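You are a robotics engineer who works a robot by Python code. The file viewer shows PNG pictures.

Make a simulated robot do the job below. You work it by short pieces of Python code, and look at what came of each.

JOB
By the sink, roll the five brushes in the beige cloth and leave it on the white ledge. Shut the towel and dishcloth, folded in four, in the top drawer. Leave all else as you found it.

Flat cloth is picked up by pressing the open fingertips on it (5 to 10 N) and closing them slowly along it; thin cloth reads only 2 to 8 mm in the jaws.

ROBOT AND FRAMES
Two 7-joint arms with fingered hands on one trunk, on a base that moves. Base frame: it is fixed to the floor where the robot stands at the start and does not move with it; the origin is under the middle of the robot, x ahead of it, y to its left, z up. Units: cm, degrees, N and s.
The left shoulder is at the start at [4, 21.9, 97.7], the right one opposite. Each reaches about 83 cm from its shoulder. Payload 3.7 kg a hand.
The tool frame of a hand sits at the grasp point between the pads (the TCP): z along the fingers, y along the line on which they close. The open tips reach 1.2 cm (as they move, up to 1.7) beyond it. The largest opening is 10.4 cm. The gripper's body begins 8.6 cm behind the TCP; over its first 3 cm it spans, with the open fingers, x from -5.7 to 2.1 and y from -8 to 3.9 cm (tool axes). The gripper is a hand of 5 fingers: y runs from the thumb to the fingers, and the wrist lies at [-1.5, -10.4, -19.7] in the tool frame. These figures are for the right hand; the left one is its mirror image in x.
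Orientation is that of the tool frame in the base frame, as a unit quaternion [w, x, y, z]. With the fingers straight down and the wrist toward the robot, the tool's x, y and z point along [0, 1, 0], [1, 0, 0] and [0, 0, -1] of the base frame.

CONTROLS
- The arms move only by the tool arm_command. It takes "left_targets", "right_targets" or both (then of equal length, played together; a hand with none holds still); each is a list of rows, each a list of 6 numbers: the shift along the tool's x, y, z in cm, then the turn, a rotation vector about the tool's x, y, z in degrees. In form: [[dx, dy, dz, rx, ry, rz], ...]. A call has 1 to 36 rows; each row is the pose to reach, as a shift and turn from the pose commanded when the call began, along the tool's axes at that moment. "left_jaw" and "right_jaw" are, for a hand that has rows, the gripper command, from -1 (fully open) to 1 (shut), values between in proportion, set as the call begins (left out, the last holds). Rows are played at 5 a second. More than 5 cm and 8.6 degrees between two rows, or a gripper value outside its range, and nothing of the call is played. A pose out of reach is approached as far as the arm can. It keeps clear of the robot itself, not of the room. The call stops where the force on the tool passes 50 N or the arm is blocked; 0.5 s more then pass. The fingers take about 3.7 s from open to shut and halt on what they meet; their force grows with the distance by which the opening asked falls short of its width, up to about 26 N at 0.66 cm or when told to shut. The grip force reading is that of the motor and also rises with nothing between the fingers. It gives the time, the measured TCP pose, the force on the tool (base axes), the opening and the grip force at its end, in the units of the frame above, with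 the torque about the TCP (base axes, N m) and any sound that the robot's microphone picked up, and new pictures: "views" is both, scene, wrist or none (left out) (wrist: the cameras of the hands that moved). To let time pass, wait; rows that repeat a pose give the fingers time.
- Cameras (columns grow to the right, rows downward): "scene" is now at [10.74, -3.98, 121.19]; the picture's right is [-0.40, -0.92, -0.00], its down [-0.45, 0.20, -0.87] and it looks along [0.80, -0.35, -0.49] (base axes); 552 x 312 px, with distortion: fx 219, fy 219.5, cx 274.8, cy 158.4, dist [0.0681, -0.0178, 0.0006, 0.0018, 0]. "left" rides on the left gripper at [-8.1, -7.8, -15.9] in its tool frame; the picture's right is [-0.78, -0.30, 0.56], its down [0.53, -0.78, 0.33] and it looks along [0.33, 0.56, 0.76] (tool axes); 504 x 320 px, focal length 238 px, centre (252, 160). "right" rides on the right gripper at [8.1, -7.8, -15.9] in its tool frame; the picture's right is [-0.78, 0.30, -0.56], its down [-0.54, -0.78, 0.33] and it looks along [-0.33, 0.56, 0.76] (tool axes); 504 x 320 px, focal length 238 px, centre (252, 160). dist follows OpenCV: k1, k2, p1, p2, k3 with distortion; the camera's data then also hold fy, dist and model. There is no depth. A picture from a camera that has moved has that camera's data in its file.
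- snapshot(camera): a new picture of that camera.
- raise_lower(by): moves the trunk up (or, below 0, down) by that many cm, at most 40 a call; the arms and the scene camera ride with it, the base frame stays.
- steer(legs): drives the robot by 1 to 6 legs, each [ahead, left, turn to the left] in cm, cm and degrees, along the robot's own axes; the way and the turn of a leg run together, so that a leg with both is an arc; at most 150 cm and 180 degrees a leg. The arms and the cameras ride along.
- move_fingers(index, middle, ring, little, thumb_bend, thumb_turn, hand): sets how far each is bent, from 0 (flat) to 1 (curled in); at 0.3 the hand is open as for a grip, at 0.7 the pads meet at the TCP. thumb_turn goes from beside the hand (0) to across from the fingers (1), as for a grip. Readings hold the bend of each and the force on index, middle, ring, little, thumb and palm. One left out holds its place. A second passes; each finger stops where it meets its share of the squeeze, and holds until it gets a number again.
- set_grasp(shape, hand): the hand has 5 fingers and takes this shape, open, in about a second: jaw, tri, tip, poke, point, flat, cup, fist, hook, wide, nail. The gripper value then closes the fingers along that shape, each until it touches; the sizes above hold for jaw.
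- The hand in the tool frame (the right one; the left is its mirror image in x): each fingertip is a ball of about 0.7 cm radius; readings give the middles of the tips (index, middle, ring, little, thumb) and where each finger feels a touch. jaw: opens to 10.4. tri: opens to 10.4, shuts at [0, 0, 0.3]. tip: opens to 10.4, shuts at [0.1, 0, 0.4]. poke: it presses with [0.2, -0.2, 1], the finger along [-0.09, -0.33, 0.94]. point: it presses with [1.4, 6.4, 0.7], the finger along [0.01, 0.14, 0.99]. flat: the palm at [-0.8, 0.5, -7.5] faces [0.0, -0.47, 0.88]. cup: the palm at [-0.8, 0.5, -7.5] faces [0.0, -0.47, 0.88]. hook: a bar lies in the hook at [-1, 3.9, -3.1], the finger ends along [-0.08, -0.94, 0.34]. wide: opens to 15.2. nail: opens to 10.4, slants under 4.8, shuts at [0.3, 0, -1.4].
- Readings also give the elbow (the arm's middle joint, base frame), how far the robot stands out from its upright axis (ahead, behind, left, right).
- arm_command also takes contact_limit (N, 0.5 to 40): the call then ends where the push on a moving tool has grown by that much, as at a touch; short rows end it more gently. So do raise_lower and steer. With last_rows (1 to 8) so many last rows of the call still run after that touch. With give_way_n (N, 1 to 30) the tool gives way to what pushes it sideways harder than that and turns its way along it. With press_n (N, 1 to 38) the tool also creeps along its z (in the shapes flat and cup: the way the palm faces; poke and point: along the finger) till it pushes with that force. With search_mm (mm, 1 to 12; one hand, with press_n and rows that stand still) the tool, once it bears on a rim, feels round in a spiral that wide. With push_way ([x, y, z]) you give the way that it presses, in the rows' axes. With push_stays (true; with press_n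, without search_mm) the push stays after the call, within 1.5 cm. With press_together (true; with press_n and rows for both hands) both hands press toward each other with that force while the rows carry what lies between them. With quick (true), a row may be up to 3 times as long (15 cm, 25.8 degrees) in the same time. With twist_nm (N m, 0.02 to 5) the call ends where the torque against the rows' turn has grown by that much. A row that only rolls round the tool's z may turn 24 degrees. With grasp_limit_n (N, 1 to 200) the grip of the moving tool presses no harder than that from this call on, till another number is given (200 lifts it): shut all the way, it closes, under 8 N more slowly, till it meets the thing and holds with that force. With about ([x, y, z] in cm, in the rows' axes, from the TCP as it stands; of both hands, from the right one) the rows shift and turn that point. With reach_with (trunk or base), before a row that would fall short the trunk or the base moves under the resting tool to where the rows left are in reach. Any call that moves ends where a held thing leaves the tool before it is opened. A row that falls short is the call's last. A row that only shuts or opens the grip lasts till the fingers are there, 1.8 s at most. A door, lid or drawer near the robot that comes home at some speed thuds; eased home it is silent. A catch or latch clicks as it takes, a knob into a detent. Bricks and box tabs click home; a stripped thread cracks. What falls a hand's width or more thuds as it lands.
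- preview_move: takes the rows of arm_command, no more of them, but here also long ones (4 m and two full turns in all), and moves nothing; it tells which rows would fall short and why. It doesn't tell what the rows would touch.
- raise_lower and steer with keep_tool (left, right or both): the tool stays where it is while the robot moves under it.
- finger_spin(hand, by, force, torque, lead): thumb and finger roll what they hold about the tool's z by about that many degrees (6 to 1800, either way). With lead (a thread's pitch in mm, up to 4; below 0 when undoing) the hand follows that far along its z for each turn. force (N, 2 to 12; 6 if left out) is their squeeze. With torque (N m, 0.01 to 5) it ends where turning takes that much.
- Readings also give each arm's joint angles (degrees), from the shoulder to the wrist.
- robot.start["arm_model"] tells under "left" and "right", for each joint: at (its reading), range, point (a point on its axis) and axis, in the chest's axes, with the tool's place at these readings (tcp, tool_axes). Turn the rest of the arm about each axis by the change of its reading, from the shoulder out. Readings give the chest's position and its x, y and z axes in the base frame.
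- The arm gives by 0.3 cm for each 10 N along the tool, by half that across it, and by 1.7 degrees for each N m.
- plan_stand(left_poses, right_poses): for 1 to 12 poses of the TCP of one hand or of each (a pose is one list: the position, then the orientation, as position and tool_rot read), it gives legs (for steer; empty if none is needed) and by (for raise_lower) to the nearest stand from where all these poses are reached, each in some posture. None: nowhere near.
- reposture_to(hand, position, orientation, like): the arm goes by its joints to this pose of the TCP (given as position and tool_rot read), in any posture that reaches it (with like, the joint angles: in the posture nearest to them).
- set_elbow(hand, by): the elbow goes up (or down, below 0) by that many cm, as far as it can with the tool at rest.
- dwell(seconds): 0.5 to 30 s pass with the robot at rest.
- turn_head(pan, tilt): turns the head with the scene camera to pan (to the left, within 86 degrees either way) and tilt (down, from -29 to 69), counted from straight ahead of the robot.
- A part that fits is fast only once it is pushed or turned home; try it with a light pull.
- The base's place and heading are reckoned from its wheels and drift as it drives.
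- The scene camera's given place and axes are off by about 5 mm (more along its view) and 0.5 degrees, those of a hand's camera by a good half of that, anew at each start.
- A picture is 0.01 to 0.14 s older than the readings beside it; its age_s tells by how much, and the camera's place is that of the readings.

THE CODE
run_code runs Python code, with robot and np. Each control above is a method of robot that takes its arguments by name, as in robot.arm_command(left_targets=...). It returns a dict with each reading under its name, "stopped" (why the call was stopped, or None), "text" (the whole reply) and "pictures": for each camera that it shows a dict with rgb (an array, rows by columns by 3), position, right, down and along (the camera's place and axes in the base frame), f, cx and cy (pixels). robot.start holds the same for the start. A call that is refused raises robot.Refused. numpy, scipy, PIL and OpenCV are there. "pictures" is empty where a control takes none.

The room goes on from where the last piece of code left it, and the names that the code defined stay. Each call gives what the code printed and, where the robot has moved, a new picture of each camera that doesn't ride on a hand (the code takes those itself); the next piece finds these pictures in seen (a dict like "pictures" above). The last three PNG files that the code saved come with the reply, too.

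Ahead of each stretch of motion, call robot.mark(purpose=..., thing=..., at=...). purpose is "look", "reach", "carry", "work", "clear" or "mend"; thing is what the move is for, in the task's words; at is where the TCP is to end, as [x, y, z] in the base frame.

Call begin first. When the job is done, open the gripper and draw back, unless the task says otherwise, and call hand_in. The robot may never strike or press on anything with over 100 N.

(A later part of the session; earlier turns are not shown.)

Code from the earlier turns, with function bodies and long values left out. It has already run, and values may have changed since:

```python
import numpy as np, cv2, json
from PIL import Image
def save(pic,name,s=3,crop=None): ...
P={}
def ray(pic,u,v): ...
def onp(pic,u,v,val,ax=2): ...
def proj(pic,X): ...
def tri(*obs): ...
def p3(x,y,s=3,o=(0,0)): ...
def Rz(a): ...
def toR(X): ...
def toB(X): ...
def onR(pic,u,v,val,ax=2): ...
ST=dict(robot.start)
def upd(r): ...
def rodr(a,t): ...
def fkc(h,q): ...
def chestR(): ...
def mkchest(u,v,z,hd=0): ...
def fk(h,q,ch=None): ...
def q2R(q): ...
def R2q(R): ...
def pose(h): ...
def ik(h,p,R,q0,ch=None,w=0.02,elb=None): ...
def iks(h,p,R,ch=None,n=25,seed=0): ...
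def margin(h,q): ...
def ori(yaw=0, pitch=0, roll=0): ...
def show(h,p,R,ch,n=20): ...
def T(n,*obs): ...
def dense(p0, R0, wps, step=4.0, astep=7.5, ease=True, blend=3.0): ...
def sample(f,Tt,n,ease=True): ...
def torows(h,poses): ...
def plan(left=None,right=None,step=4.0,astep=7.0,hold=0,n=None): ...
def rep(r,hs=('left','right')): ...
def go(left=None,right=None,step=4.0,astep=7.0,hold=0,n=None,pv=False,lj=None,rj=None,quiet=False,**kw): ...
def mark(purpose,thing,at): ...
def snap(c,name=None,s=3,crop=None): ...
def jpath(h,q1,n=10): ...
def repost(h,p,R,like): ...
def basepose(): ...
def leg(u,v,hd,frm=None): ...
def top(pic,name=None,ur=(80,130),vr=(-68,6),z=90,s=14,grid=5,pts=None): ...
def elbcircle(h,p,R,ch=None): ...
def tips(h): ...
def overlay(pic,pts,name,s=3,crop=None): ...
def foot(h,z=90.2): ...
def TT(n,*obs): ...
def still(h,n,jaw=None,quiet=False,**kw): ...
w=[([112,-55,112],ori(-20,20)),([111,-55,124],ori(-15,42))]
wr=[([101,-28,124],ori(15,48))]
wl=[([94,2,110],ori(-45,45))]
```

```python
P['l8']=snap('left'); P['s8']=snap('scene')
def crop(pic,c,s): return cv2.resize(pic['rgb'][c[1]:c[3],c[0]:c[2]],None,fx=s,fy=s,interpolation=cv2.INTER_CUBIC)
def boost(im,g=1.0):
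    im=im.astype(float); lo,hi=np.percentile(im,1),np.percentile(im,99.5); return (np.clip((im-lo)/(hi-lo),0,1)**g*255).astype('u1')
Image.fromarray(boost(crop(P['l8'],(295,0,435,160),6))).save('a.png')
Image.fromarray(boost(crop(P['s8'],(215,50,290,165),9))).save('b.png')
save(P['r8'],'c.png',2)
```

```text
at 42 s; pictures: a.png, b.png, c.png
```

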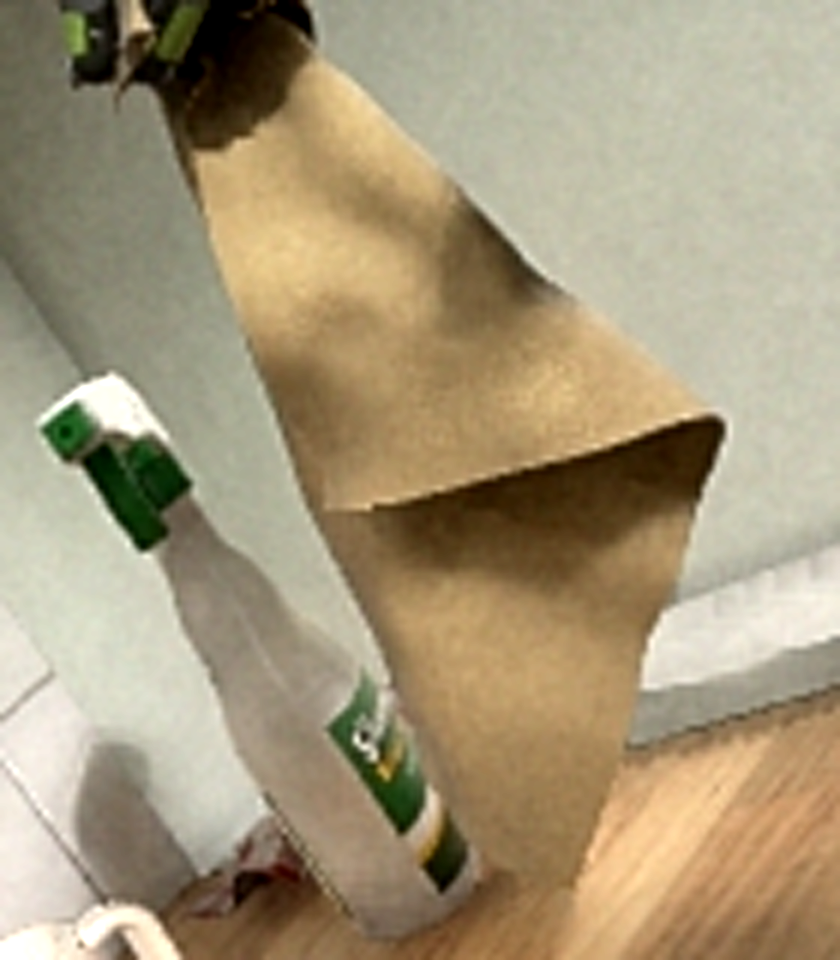

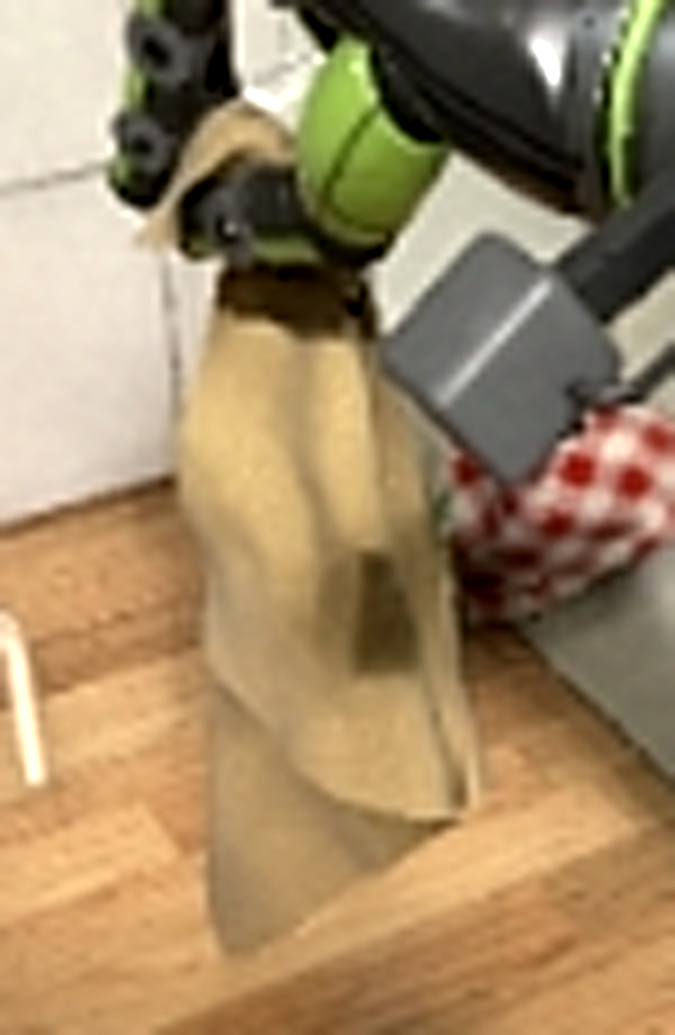

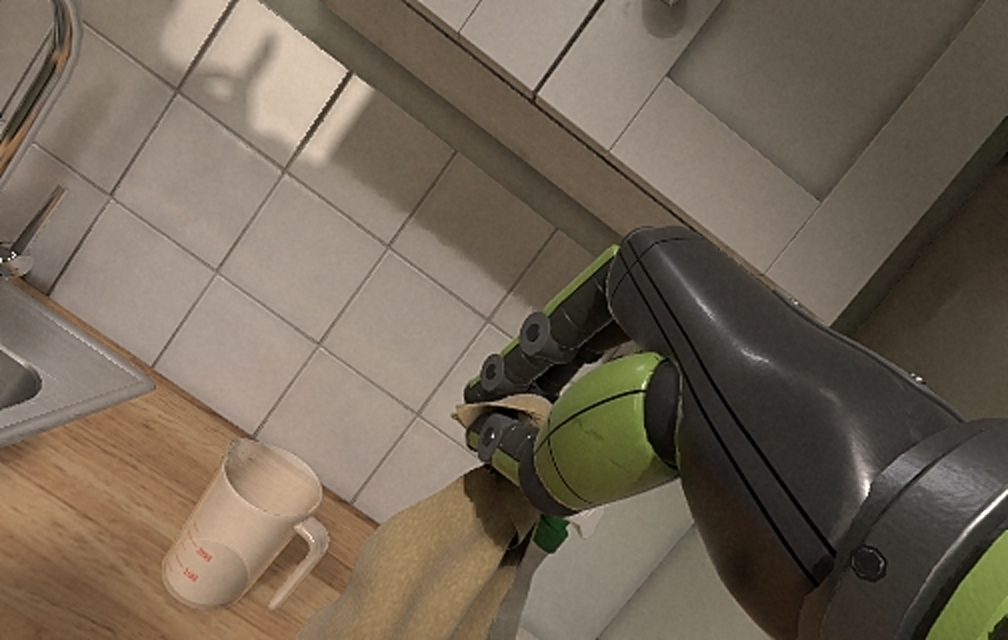

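```python
la=lambda x,y:(P['l8'],*p3(x,y,6,(295,0))); sb=lambda x,y:(P['s8'],*p3(x,y,9,(215,50)))
TT('side corner',la(325,510),sb(207,675))
TT('fold',la(722,420),sb(462,820))
TT('bottom',la(570,900),sb(230,955))
TT('held tip',la(118,102),sb(137,243),(P['r8'],*p3(452,417,2)))
print(tips('right'))
```

```text
side corner [101.8 -25.9 110.3] [0.39, 0.39]
fold [ 95.4 -30.6 107. ] [0.13, 0.13]
bottom [103.1 -26.2  97.4] [0.45, 0.45]
held tip [101.5 -26.4 122.3] [0.28, 0.49, 0.38]
[[101.  -27.1 123.7]
 [100.9 -28.9 123.4]
 [ 96.8 -31.7 128.1]
 [ 96.7 -33.  128.2]
 [100.4 -28.  122.8]]
at 42 s; pictures: none, as the robot has not moved
```

```python
wr=[([102,-19,123],ori(55,42))]
print(elbcircle('right',*wr[0]))
print(ik('right',*wr[0],ST['right_joint angles'],w=.05))
mark('carry','beige cloth',wr[-1][0])
r=go(right=wr,step=3,astep=6,hold=4)
P['l9']=snap('left'); P['s9']=snap('scene');P['r9']=snap('right','c.png',2)
Image.fromarray(boost(crop(P['l9'],(230,0,430,220),5))).save('a.png')
Image.fromarray(boost(crop(P['s9'],(170,50,270,185),8))).save('b.png')
```

```text
(np.float64(39.821580387492276), [array([ 79.2, -34. , 104. ]), array([ 76.4, -43.4, 106.1]), array([ 72.5, -51.9, 113.6])])
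(array([ 50.8,  21.3,   0.5, 106.4,  74. , -82.6, -16. ]), 0.00017476290615070275)
t 44.7 stopped: None
  right [102. -19. 123.] z [0.38, 0.55, -0.74] yaw 55 F [-0.4 -1.3  0.4] w 0.0 gf 26.3 ff [0.1, 0.0, 0.1, 0.0, 0.0, 0.0] elb [ 76.5 -42.6 105.8] q [ 51.  28.  -6. 107.  79. -75. -14.]
at 45 s; pictures: scene, c.png, a.png, b.png
```

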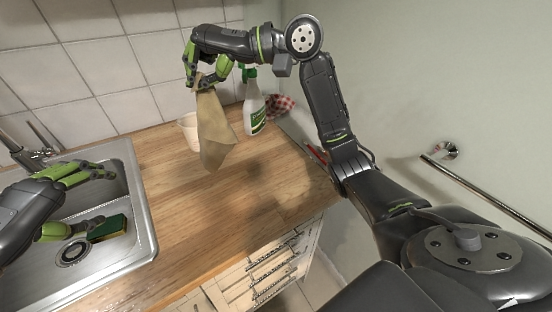

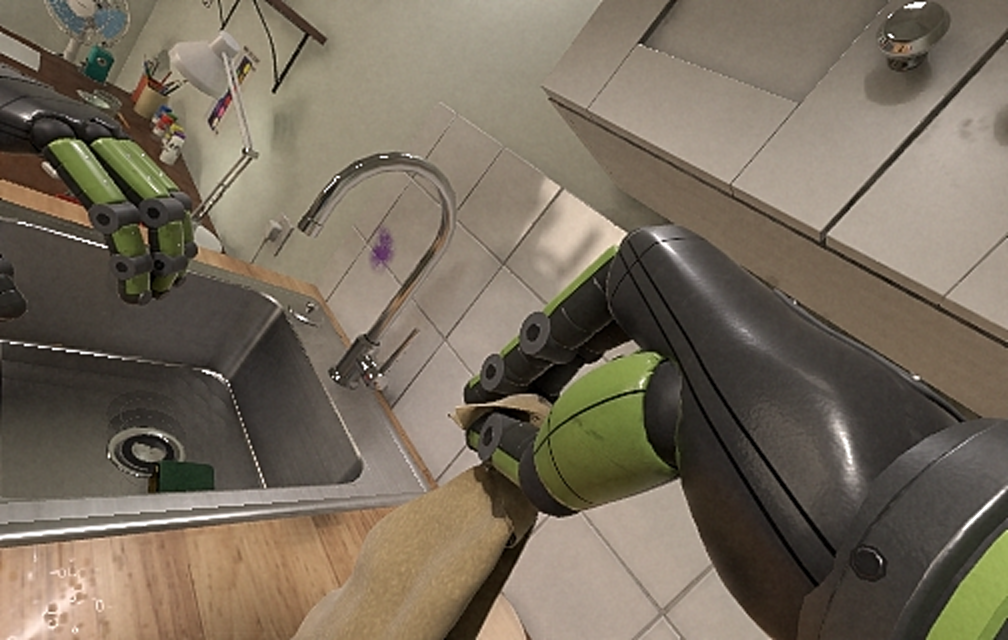

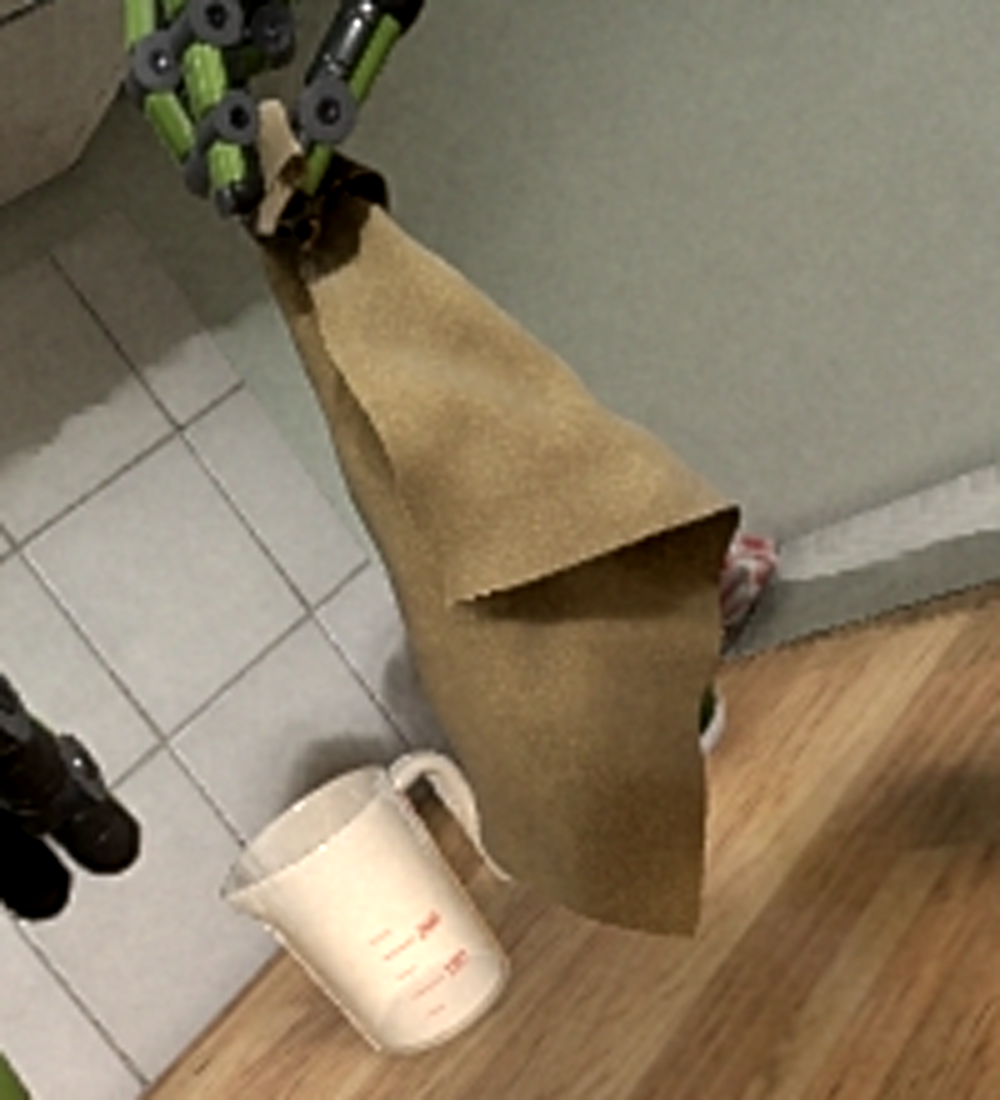

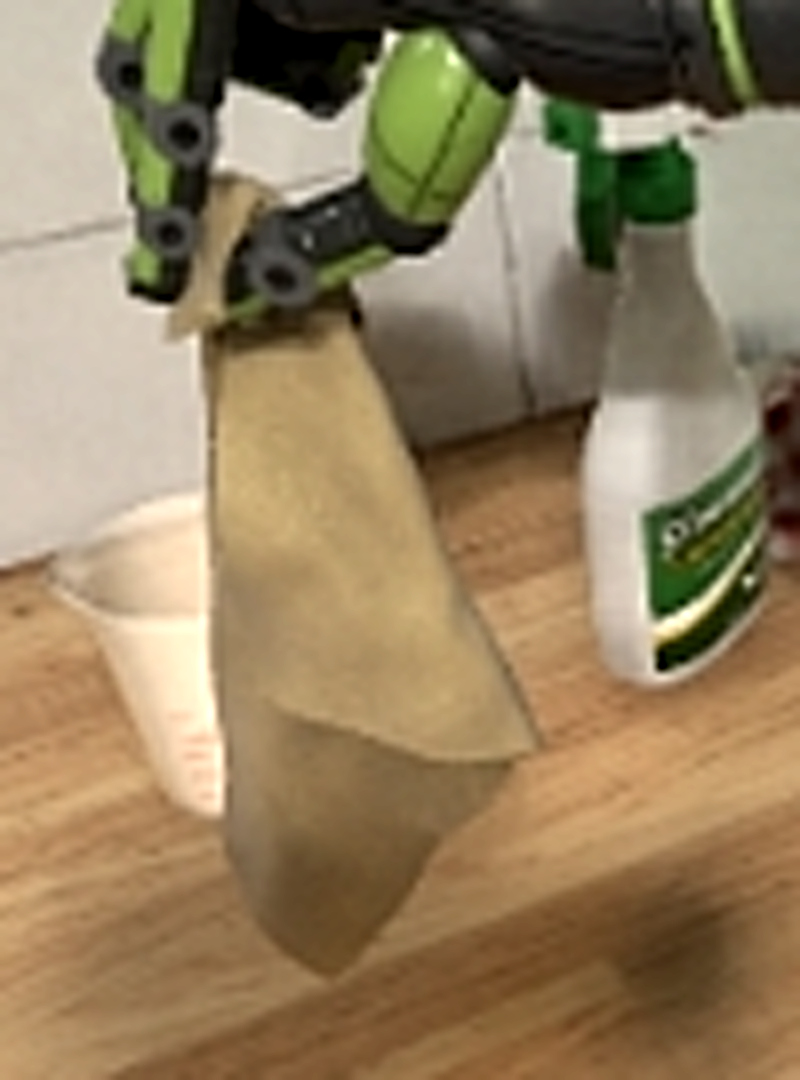

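```python
la=lambda x,y:(P['l9'],*p3(x,y,5,(230,0))); sb=lambda x,y:(P['s9'],*p3(x,y,8,(170,50)))
A=TT('side corner',la(450,604),sb(262,705))
B=TT('fold',la(737,508),sb(528,755))
C_=TT('bottom',la(695,938),sb(333,980))
D=TT('held tip',la(262,235),sb(168,340),(P['r9'],*p3(452,417,2)))
print(np.linalg.norm(A-B),np.linalg.norm(B-C_),np.linalg.norm(A-D),np.linalg.norm(C_-D),np.linalg.norm(B-D))
```

```text
side corner [102.6 -17.1 109.2] [0.18, 0.18]
fold [ 98.4 -23.8 106.8] [0.26, 0.26]
bottom [102.3 -16.8  96.7] [0.31, 0.31]
held tip [101.8 -17.7 121.1] [0.26, 0.27, 0.2]
8.232253640407349 12.872839624573894 11.944454780357276 24.42314476065684 15.886472232689043
at 45 s; pictures: none, as the robot has not moved
```

```python
wr=[([104.5,-11,118.5],ori(10,38)),([104,-17,112],ori(8,32)),([103,-37,94],ori(5,8))]
for w in wr: print(elbcircle('right',*w),ik('right',*w,ST['right_joint angles'],w=.05))
go(right=wr,pv=True,step=2.5)
mark('carry','beige cloth',wr[-1][0])
r=go(right=wr,step=2.2,astep=6)
P['l10']=snap('left','b.png',2); P['s10']=snap('scene');P['r10']=snap('right','c.png',2)
top(P['s10'],'a.png',ur=(85,120),vr=(-45,0),z=91,s=20);
```

```text
(np.float64(33.68182991438834), [array([ 75.4, -19.5, 100. ]), array([ 78.8, -29.7, 102.3]), array([ 80.9, -39.7, 110.7])]) (array([ 49.9,   7.1, -29.7, 121. ,   2.1, -91. ,  27.1]), 0.00028139952208221583)
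(np.float64(32.15279910423116), [array([ 72.8, -23.7,  96.6]), array([ 74.9, -34.5,  99.1]), array([ 76.5, -44.6, 107.7])]) (array([ 39.5,  13.8, -23.1, 124.3,   6.7, -88.8,  23.9]), 0.0002688137040897236)
(np.float64(39.6210345219065), [array([ 68.2, -32.4,  93.9]), array([ 65.6, -41.9,  96. ]), array([ 64.5, -51.2, 103.5])]) (array([ 21.2,  34.7,  -5.2, 106.9,  33.2, -77. ,   9.7]), 0.0001531865068713207)
22 rows: every row is in reach
t 52.9 stopped: None
  right [103.2 -36.9  94. ] z [0.14, 0.01, -0.99] yaw 5 F [0.3 0.  0.2] w 0.0 gf 25.9 ff [0.0, 0.0, 0.1, 0.1, 0.1, 0.0] elb [ 64.7 -48.8 100.8] q [ 23.  42. -13. 107.  37. -72.  17.]
at 53 s; pictures: scene, b.png, c.png, a.png
```

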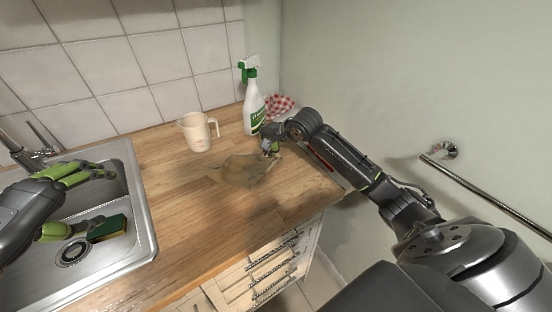

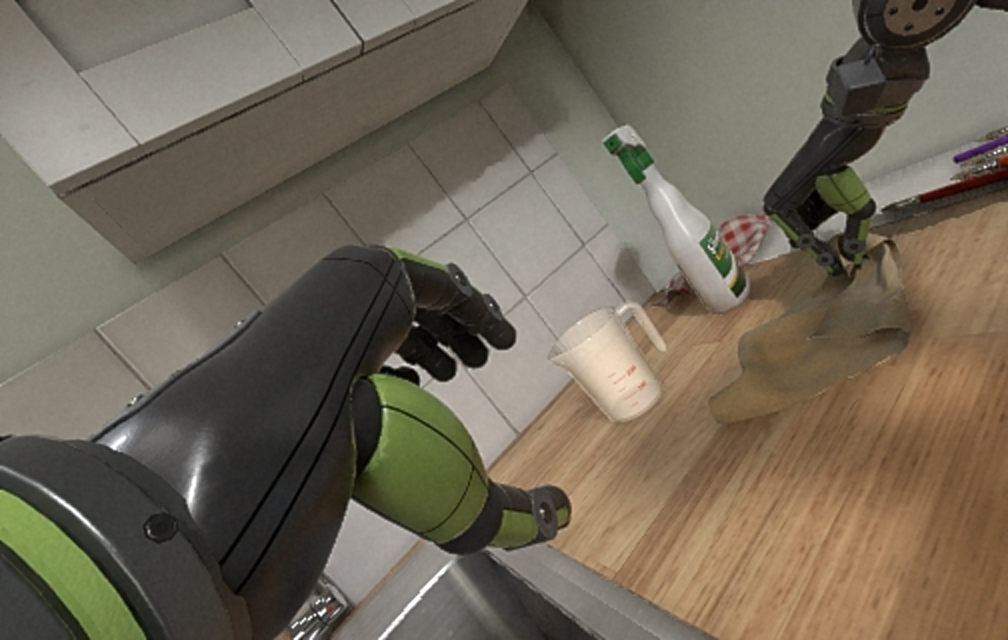

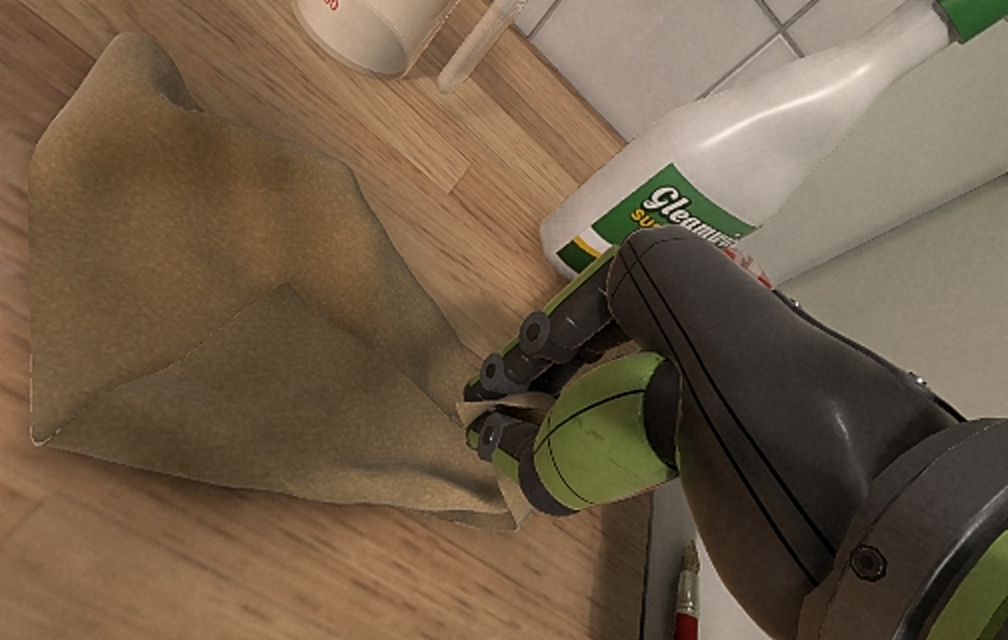

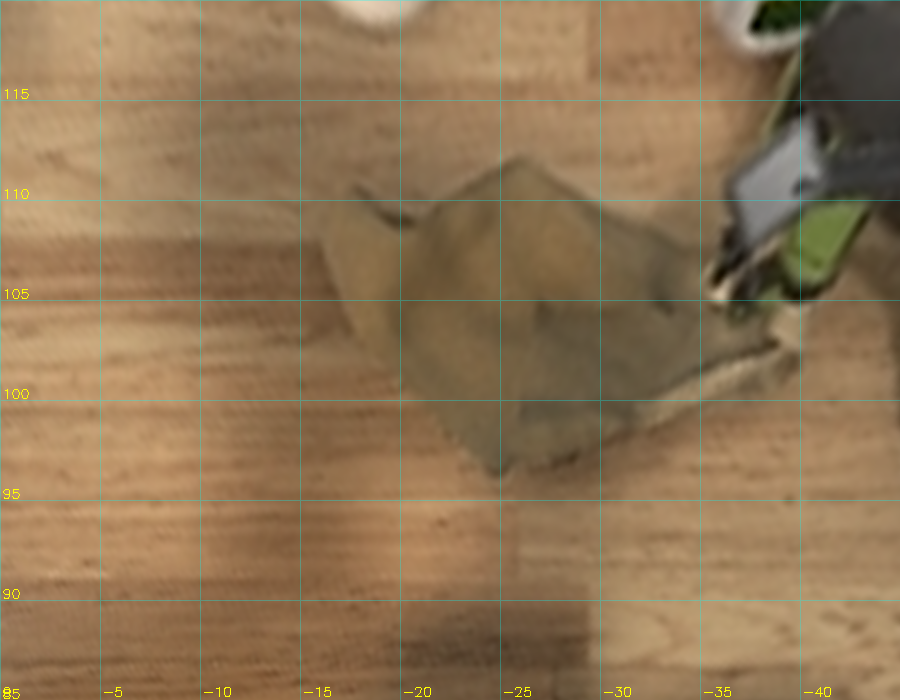

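```python
top(P['r10'],'a.png',ur=(92,118),vr=(-45,-10),z=91.8,s=30)
Image.fromarray(boost(crop(P['l10'],(345,100,465,220),8))).save('b.png')
TT('A',(P['r10'],*p3(288,285,2)),(P['l10'],*p3(826,308,2)))
TT('B',(P['r10'],*p3(38,442,2)),(P['l10'],*p3(908,338,2)))
TT('far fold',(P['r10'],*p3(350,168,2)),(P['l10'],*p3(741,338,2)))
```

```text
A [101.3 -28.1  94.6] [0.54, 0.54]
B [ 95.4 -26.   92. ] [0.12, 0.12]
far fold [108.9 -26.4  93.8] [0.18, 0.18]
at 53 s; pictures: a.png, b.png
```

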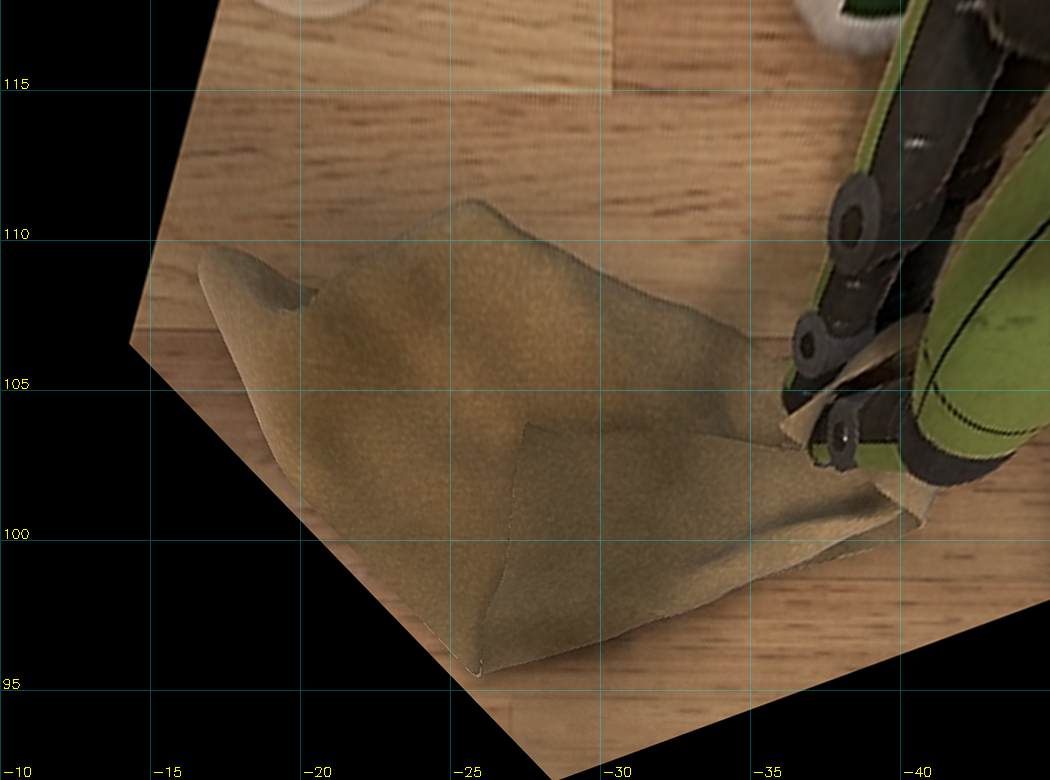

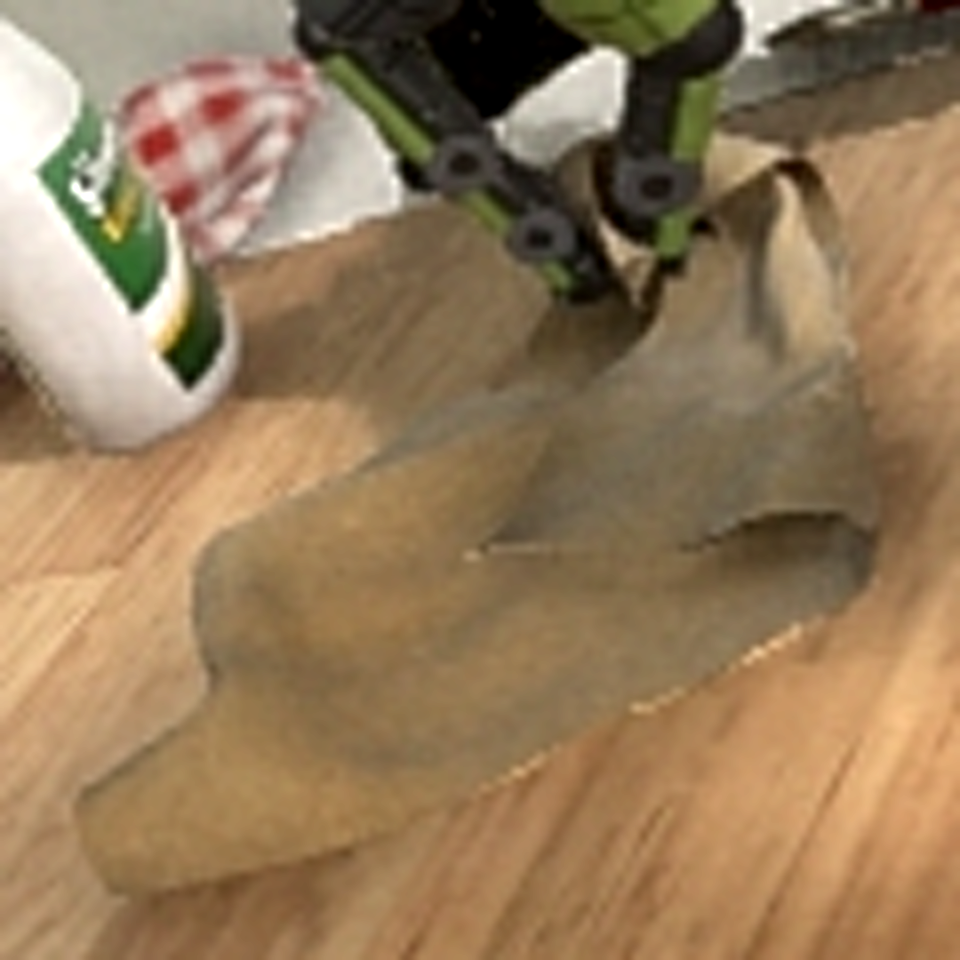

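```python
TT('A',(P['r10'],*p3(288,285,2)),(P['l10'],*p3(475,553,8,(345,100))))
mark('clear','beige cloth',[104,-45,104])
r=still('right',5,jaw=0.1,quiet=True)
upd(robot.set_grasp(shape='tip',hand='left'))
wr=[([103.5,-37,98],ori(5,8),2),([104,-46,105],ori(0,10))]
wl=[([97,-8,106],ori(-45,25)),([100,-20,101],ori(-45,5))]
go(right=wr,left=wl,pv=True)
r=go(right=wr,left=wl,lj=0.25,step=3)
P['l11']=snap('left','b.png',2); P['s11']=snap('scene');P['r11']=snap('right')
top(P['r11'],'a.png',ur=(90,118),vr=(-50,-12),z=91.8,s=28);
```

```text
A [103.6 -27.8  92. ] [0.14, 0.14]
8 rows: every row is in reach
t 58.7 stopped: stopped in row 10 (right hand): the arm was blocked (forearm on something outside); the commanded pose is now the measured one
  left [ 99.8 -19.  101.3] z [0.08, -0.08, -0.99] yaw -45 F [-0.5  0.  -0.6] w 4.04 gf 0.0 ff [0.0, 0.0, 0.0, 0.1, 0.0, 0.0] elb [ 84.3  18.9 114.3] q [ 76.   9. -76.  91.  50. -66.  37.]
  right [104.1 -44.8 104.1] z [0.17, 0.02, -0.99] yaw 0 F [-0.4  0.  -0.2] w 4.68 gf 0.1 ff [0.1, 0.1, 0.0, 0.0, 0.0, 0.0] elb [ 66.3 -52.  105.6] q [ 33.  50.  -5. 103.  48. -80.  13.]
at 59 s; hardest press of base, trunk or arm so far: 46 N; pictures: scene, b.png, a.png
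```

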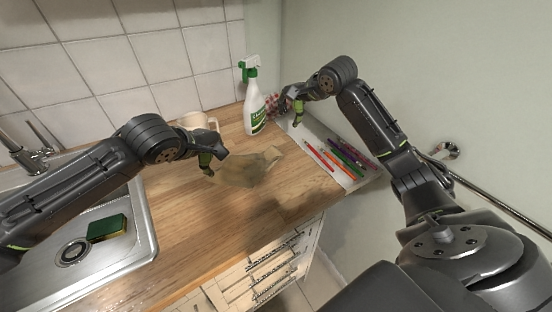

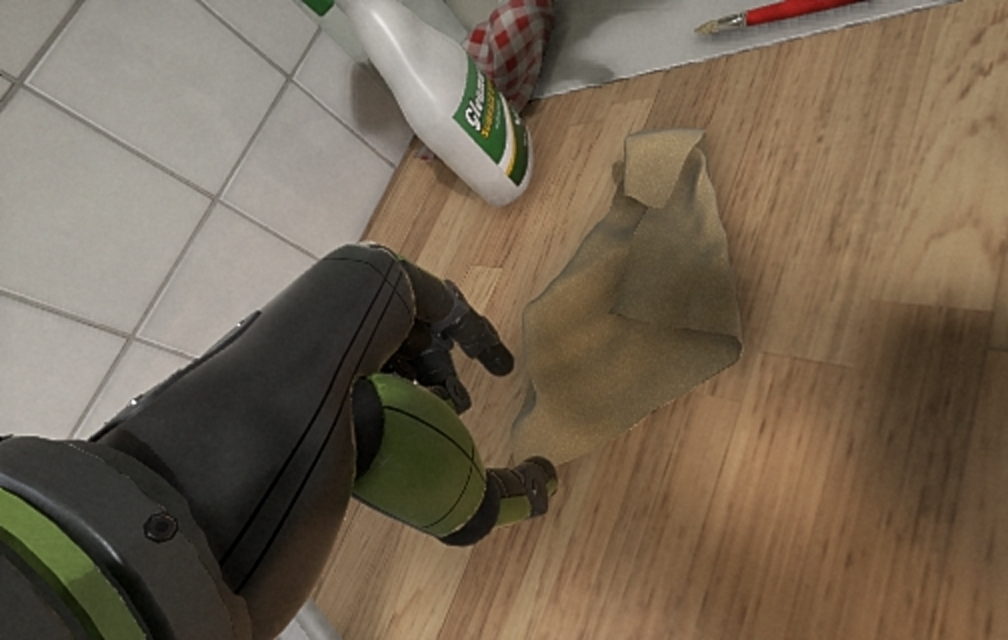

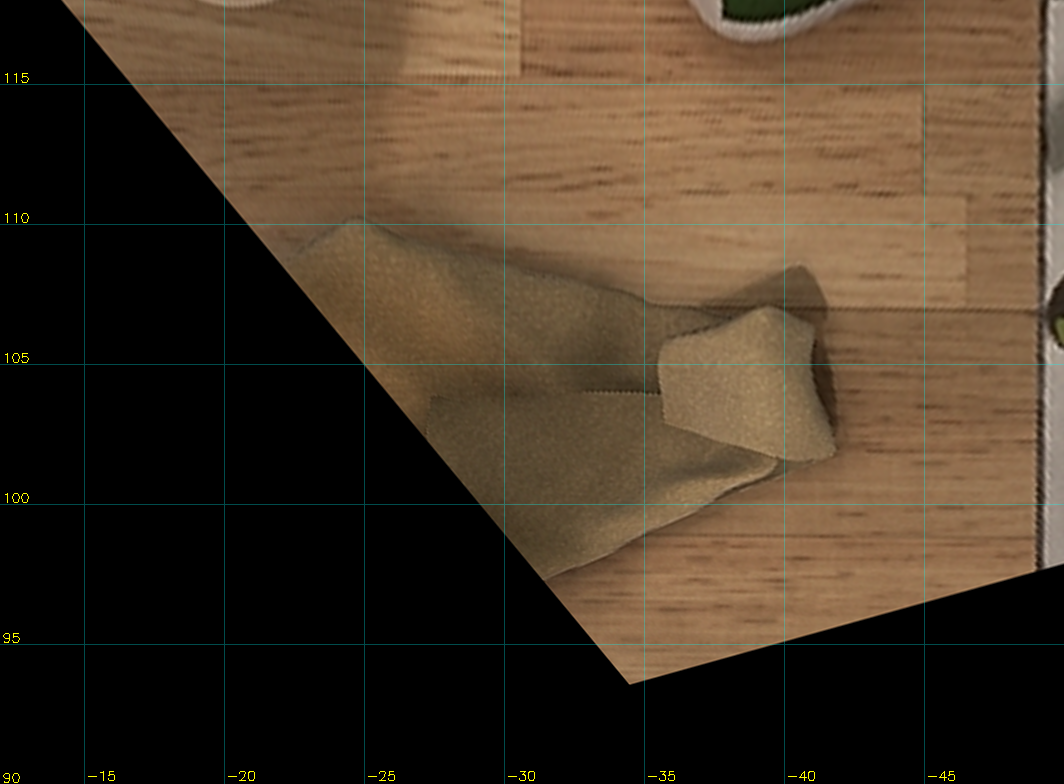

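```python
mark('mend','elbow clear of the towel rail',pose('right')[0])
r=upd(robot.set_elbow(hand='right',by=-8)); rep(r,['right'])
def _circ(h,p,R,ch=None):
    c,C=ch if ch is not None else chestR()
    sx=1 if h=='right' else -1
    sh=c+C@[3.88,-21.8*sx,0]; w=np.array(p)+R@[-1.5*sx,-10.4,-19.7]; d=np.linalg.norm(w-sh); a,b=31.8,29.4
    x=(d*d+a*a-b*b)/(2*d); rr=np.sqrt(max(a*a-x*x,0)); n=(w-sh)/d
    dn=np.array([0,0,-1.])+n*n[2]; dn/=np.linalg.norm(dn); out=np.cross(dn,n)*sx
    return sh+n*x,rr,dn,out,w,sh
def swivel(h):
    c0,rr,dn,out,w,sh=_circ(h,*pose(h)); e=toR(ST[h+'_elbow'])-c0; return np.degrees(np.arctan2(e@out,e@dn))
RAIL=dict(v=-59.0,z=107.5,u0=8,u1=73.5); WALL=-66.0
def railgap(e):
    q=np.array([np.clip(e[0],RAIL['u0'],RAIL['u1']),RAIL['v'],RAIL['z']])
    return min(np.linalg.norm(e-q),e[1]-WALL) -7.3
def elbcheck(poses,h='right'):
    s0=swivel(h); g=[];g2=[]
    for i,(p,R) in enumerate(poses):
        c0,rr,dn,out,w,sh=_circ(h,p,R)
        for G,s in((g,s0),(g2,max(s0,min(62,s0+3+1.1*i)))):
            e=c0+rr*(dn*np.cos(np.radians(s))+out*np.sin(np.radians(s)))
            G.append(min(railgap(e),railgap(e*.6+w*.4)+1.5))
    return round(s0),round(min(g),1),round(min(g2),1)
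_plan0=plan
def go(left=None,right=None,step=4.0,astep=7.0,hold=0,n=None,pv=False,lj=None,rj=None,quiet=False,force=False,**kw):
    pl=plan(left,right,step,astep,hold,n)
    a={h+'_targets':torows(h,ps) for h,ps in pl.items()}
    if 'right' in pl:
        ec=elbcheck(pl['right'])
        if pv or ec[2]<1.0: print('swivel, rail gap now, with drift:',ec)
        if ec[2]<1.0 and not pv and not force: raise RuntimeError('elbow too near the rail; nothing moved')
    r=robot.preview_move(**a); t=r['text'].split('\n')[0]
    if pv: print(len(list(a.values())[0]),'rows:',t[:600]); return r
    if not t.startswith('every row') and not force: raise RuntimeError('not in reach; nothing moved: '+r['text'][:700])
    if lj is not None: a['left_jaw']=lj
    if rj is not None: a['right_jaw']=rj
    r=upd(robot.arm_command(**a,**kw))
    if not quiet or r['stopped']: rep(r,list(pl))
    return r
print(swivel('right'),swivel('left'),ST['left_fingertips'])
top(P['l11'],'a.png',ur=(90,118),vr=(-48,-10),z=92,s=28);
```

```text
t 60.0 stopped: None
  right [104.  -45.1 104. ] z [0.17, 0.02, -0.99] yaw 0 F [0.2 0.4 0.5] w 4.68 gf 0.0 ff [0.0, 0.0, 0.0, 0.1, 0.0, 0.0] elb [ 70.9 -43.1 100. ] q [ 35.  28.  13. 103.  31. -96.  -5.]
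14.398122274240633 71.95048997421746 [[-0.13, 2.83, 0.38], [0.9, -0.41, -4.7], [2.45, -0.64, -5.47], [3.71, -0.88, -6.19], [0.01, -2.7, 0.36]]
at 60 s; hardest press of base, trunk or arm so far: 46 N; pictures: scene, a.png
```

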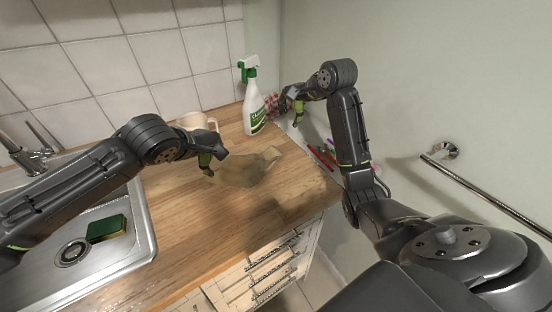

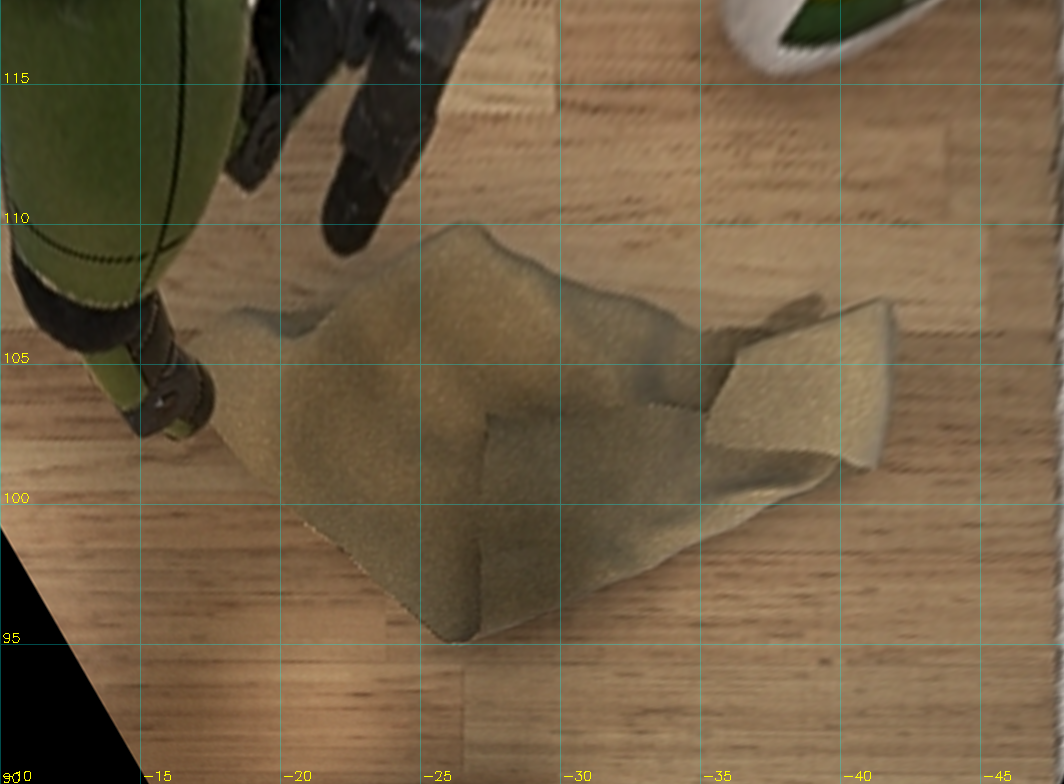

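```python
mark('reach','beige cloth',[100.9,-30.1,92.3])
r=go(left=[([100.9,-30.1,96.5],ori(-58,0))],lj=0.38,step=3)
r=go(left=[([100.9,-30.1,91.3],None)],step=1.0,contact_limit=2.5)
overlay(snap('left'),tips('left')[[0,4]],'a.png',4,(170,90,400,320))
r=still('left',3,press_n=3,quiet=True)
r=still('left',8,jaw=1,press_n=3)
snap('left','b.png',4,(170,90,400,320))
snap('right','c.png',2);
```

```text
t 62.1 stopped: None
  left [100.9 -30.   96.6] z [-0.0, -0.0, -1.0] yaw -58 F [-0.5  0.2 -0.3] w 3.1 gf 0.0 ff [0.1, 0.1, 0.0, 0.0, 0.0, 0.1] elb [ 83.4   6.4 116.5] q [ 80. -14. -84.  54.  70. -54.  12.]
t 64.8 stopped: stopped in row 7 (left hand): the force on the tool changed by as much as was asked; the commanded pose now lies on the row's line, as far along as the tool got
  left [100.9 -30.   92.2] z [-0.0, -0.0, -1.0] yaw -58 F [-0.6  0.   0.9] w 3.3 gf 0.0 ff [0.1, 0.1, 0.1, 0.0, 0.0, 0.0] elb [ 82.7   5.9 114. ] q [ 75. -15. -86.  51.  67. -50.  10.]
t 68.9 stopped: None
  left [100.9 -30.   92.3] z [-0.0, -0.0, -1.0] yaw -58 F [0.1 0.7 2.9] w 0.0 gf 26.0 ff [0.0, 0.0, 0.0, 0.0, 0.0, 0.0] elb [ 82.7   5.9 114.1] q [ 75. -15. -86.  51.  67. -51.  10.]
at 70 s; hardest press of base, trunk or arm so far: 46 N; pictures: scene, a.png, b.png, c.png
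```

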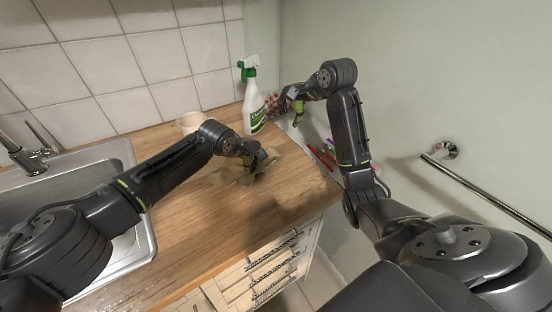

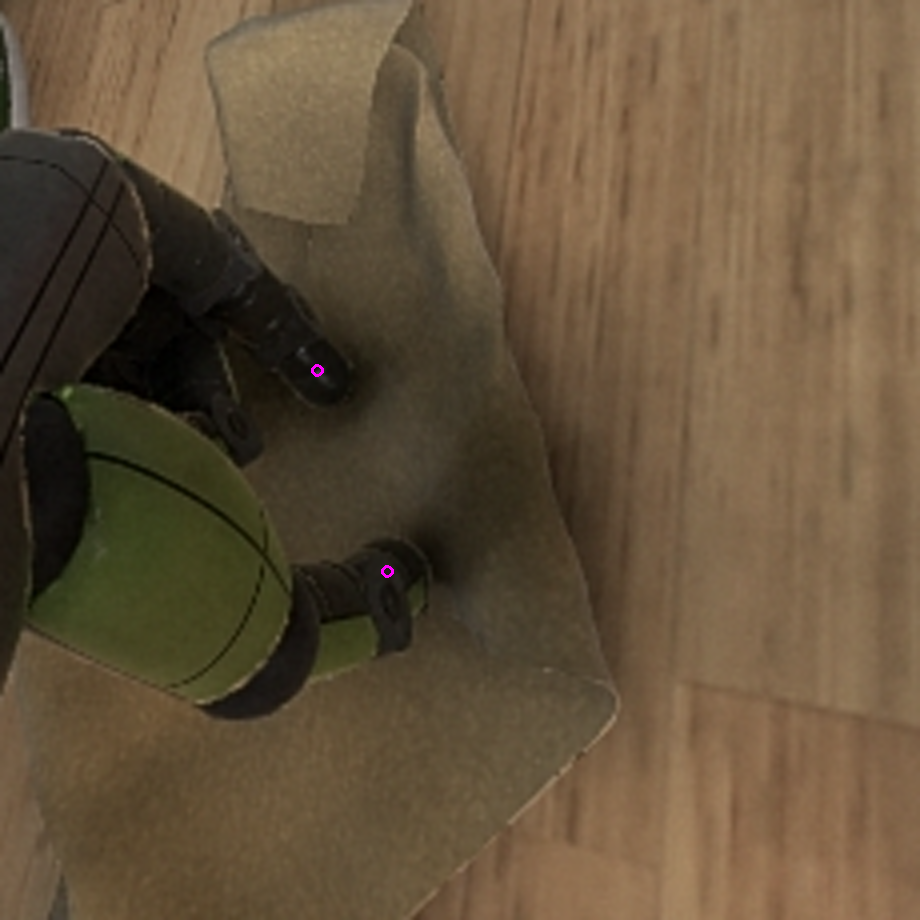

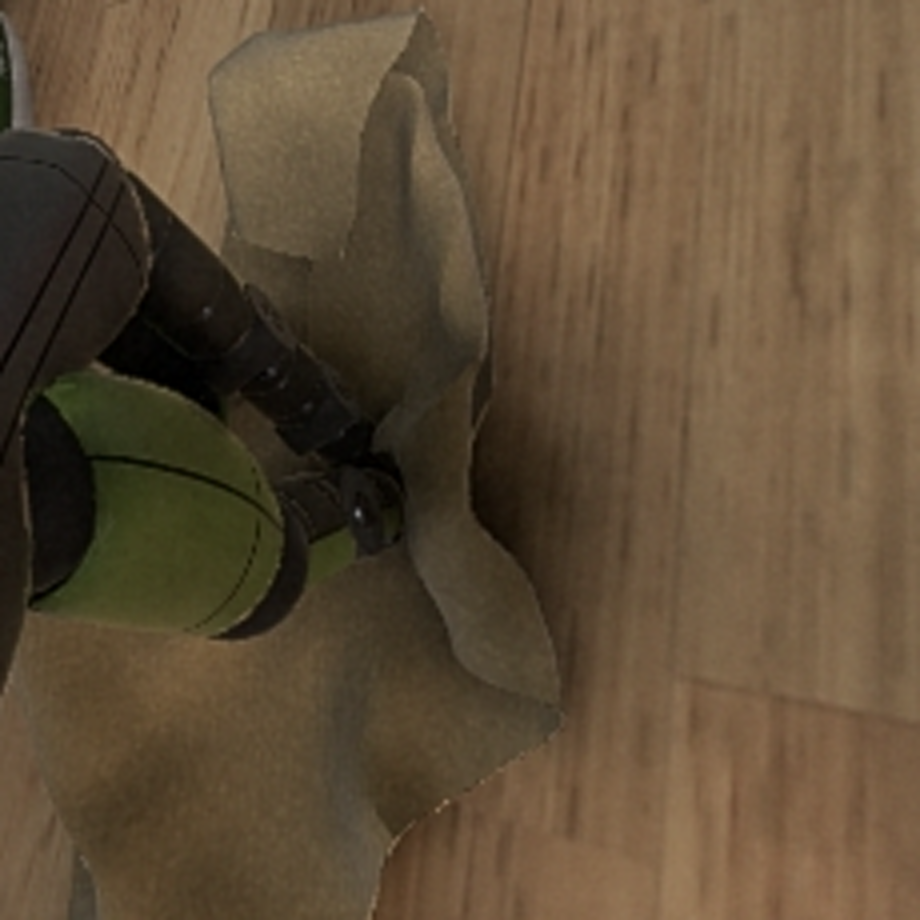

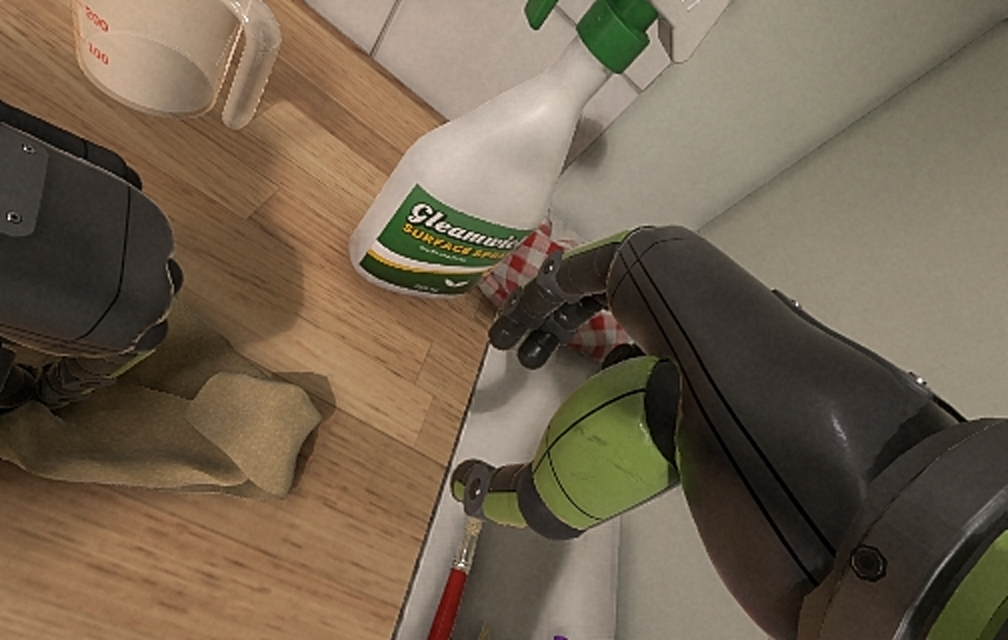

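```python
mark('work','beige cloth',[94,-22,100])
r=go(left=[([100.3,-29.5,95.5],None,1.5),([94,-23,100],ori(-50,0))],step=2.5)
snap('left','a.png',2)
snap('right','b.png',2);snap('scene','c.png',6,(170,110,320,230));
```

```text
t 72.0 stopped: None
  left [ 94.  -23.   99.8] z [-0.0, -0.0, -1.0] yaw -50 F [-0.2 -0.1 -0.5] w 0.0 gf 25.8 ff [0.0, 0.1, 0.1, 0.1, 0.0, 0.1] elb [ 85.   15.4 117.5] q [ 82.   2. -85.  91.  58. -66.  42.]
at 74 s; hardest press of base, trunk or arm so far: 46 N; pictures: scene, a.png, b.png, c.png
```

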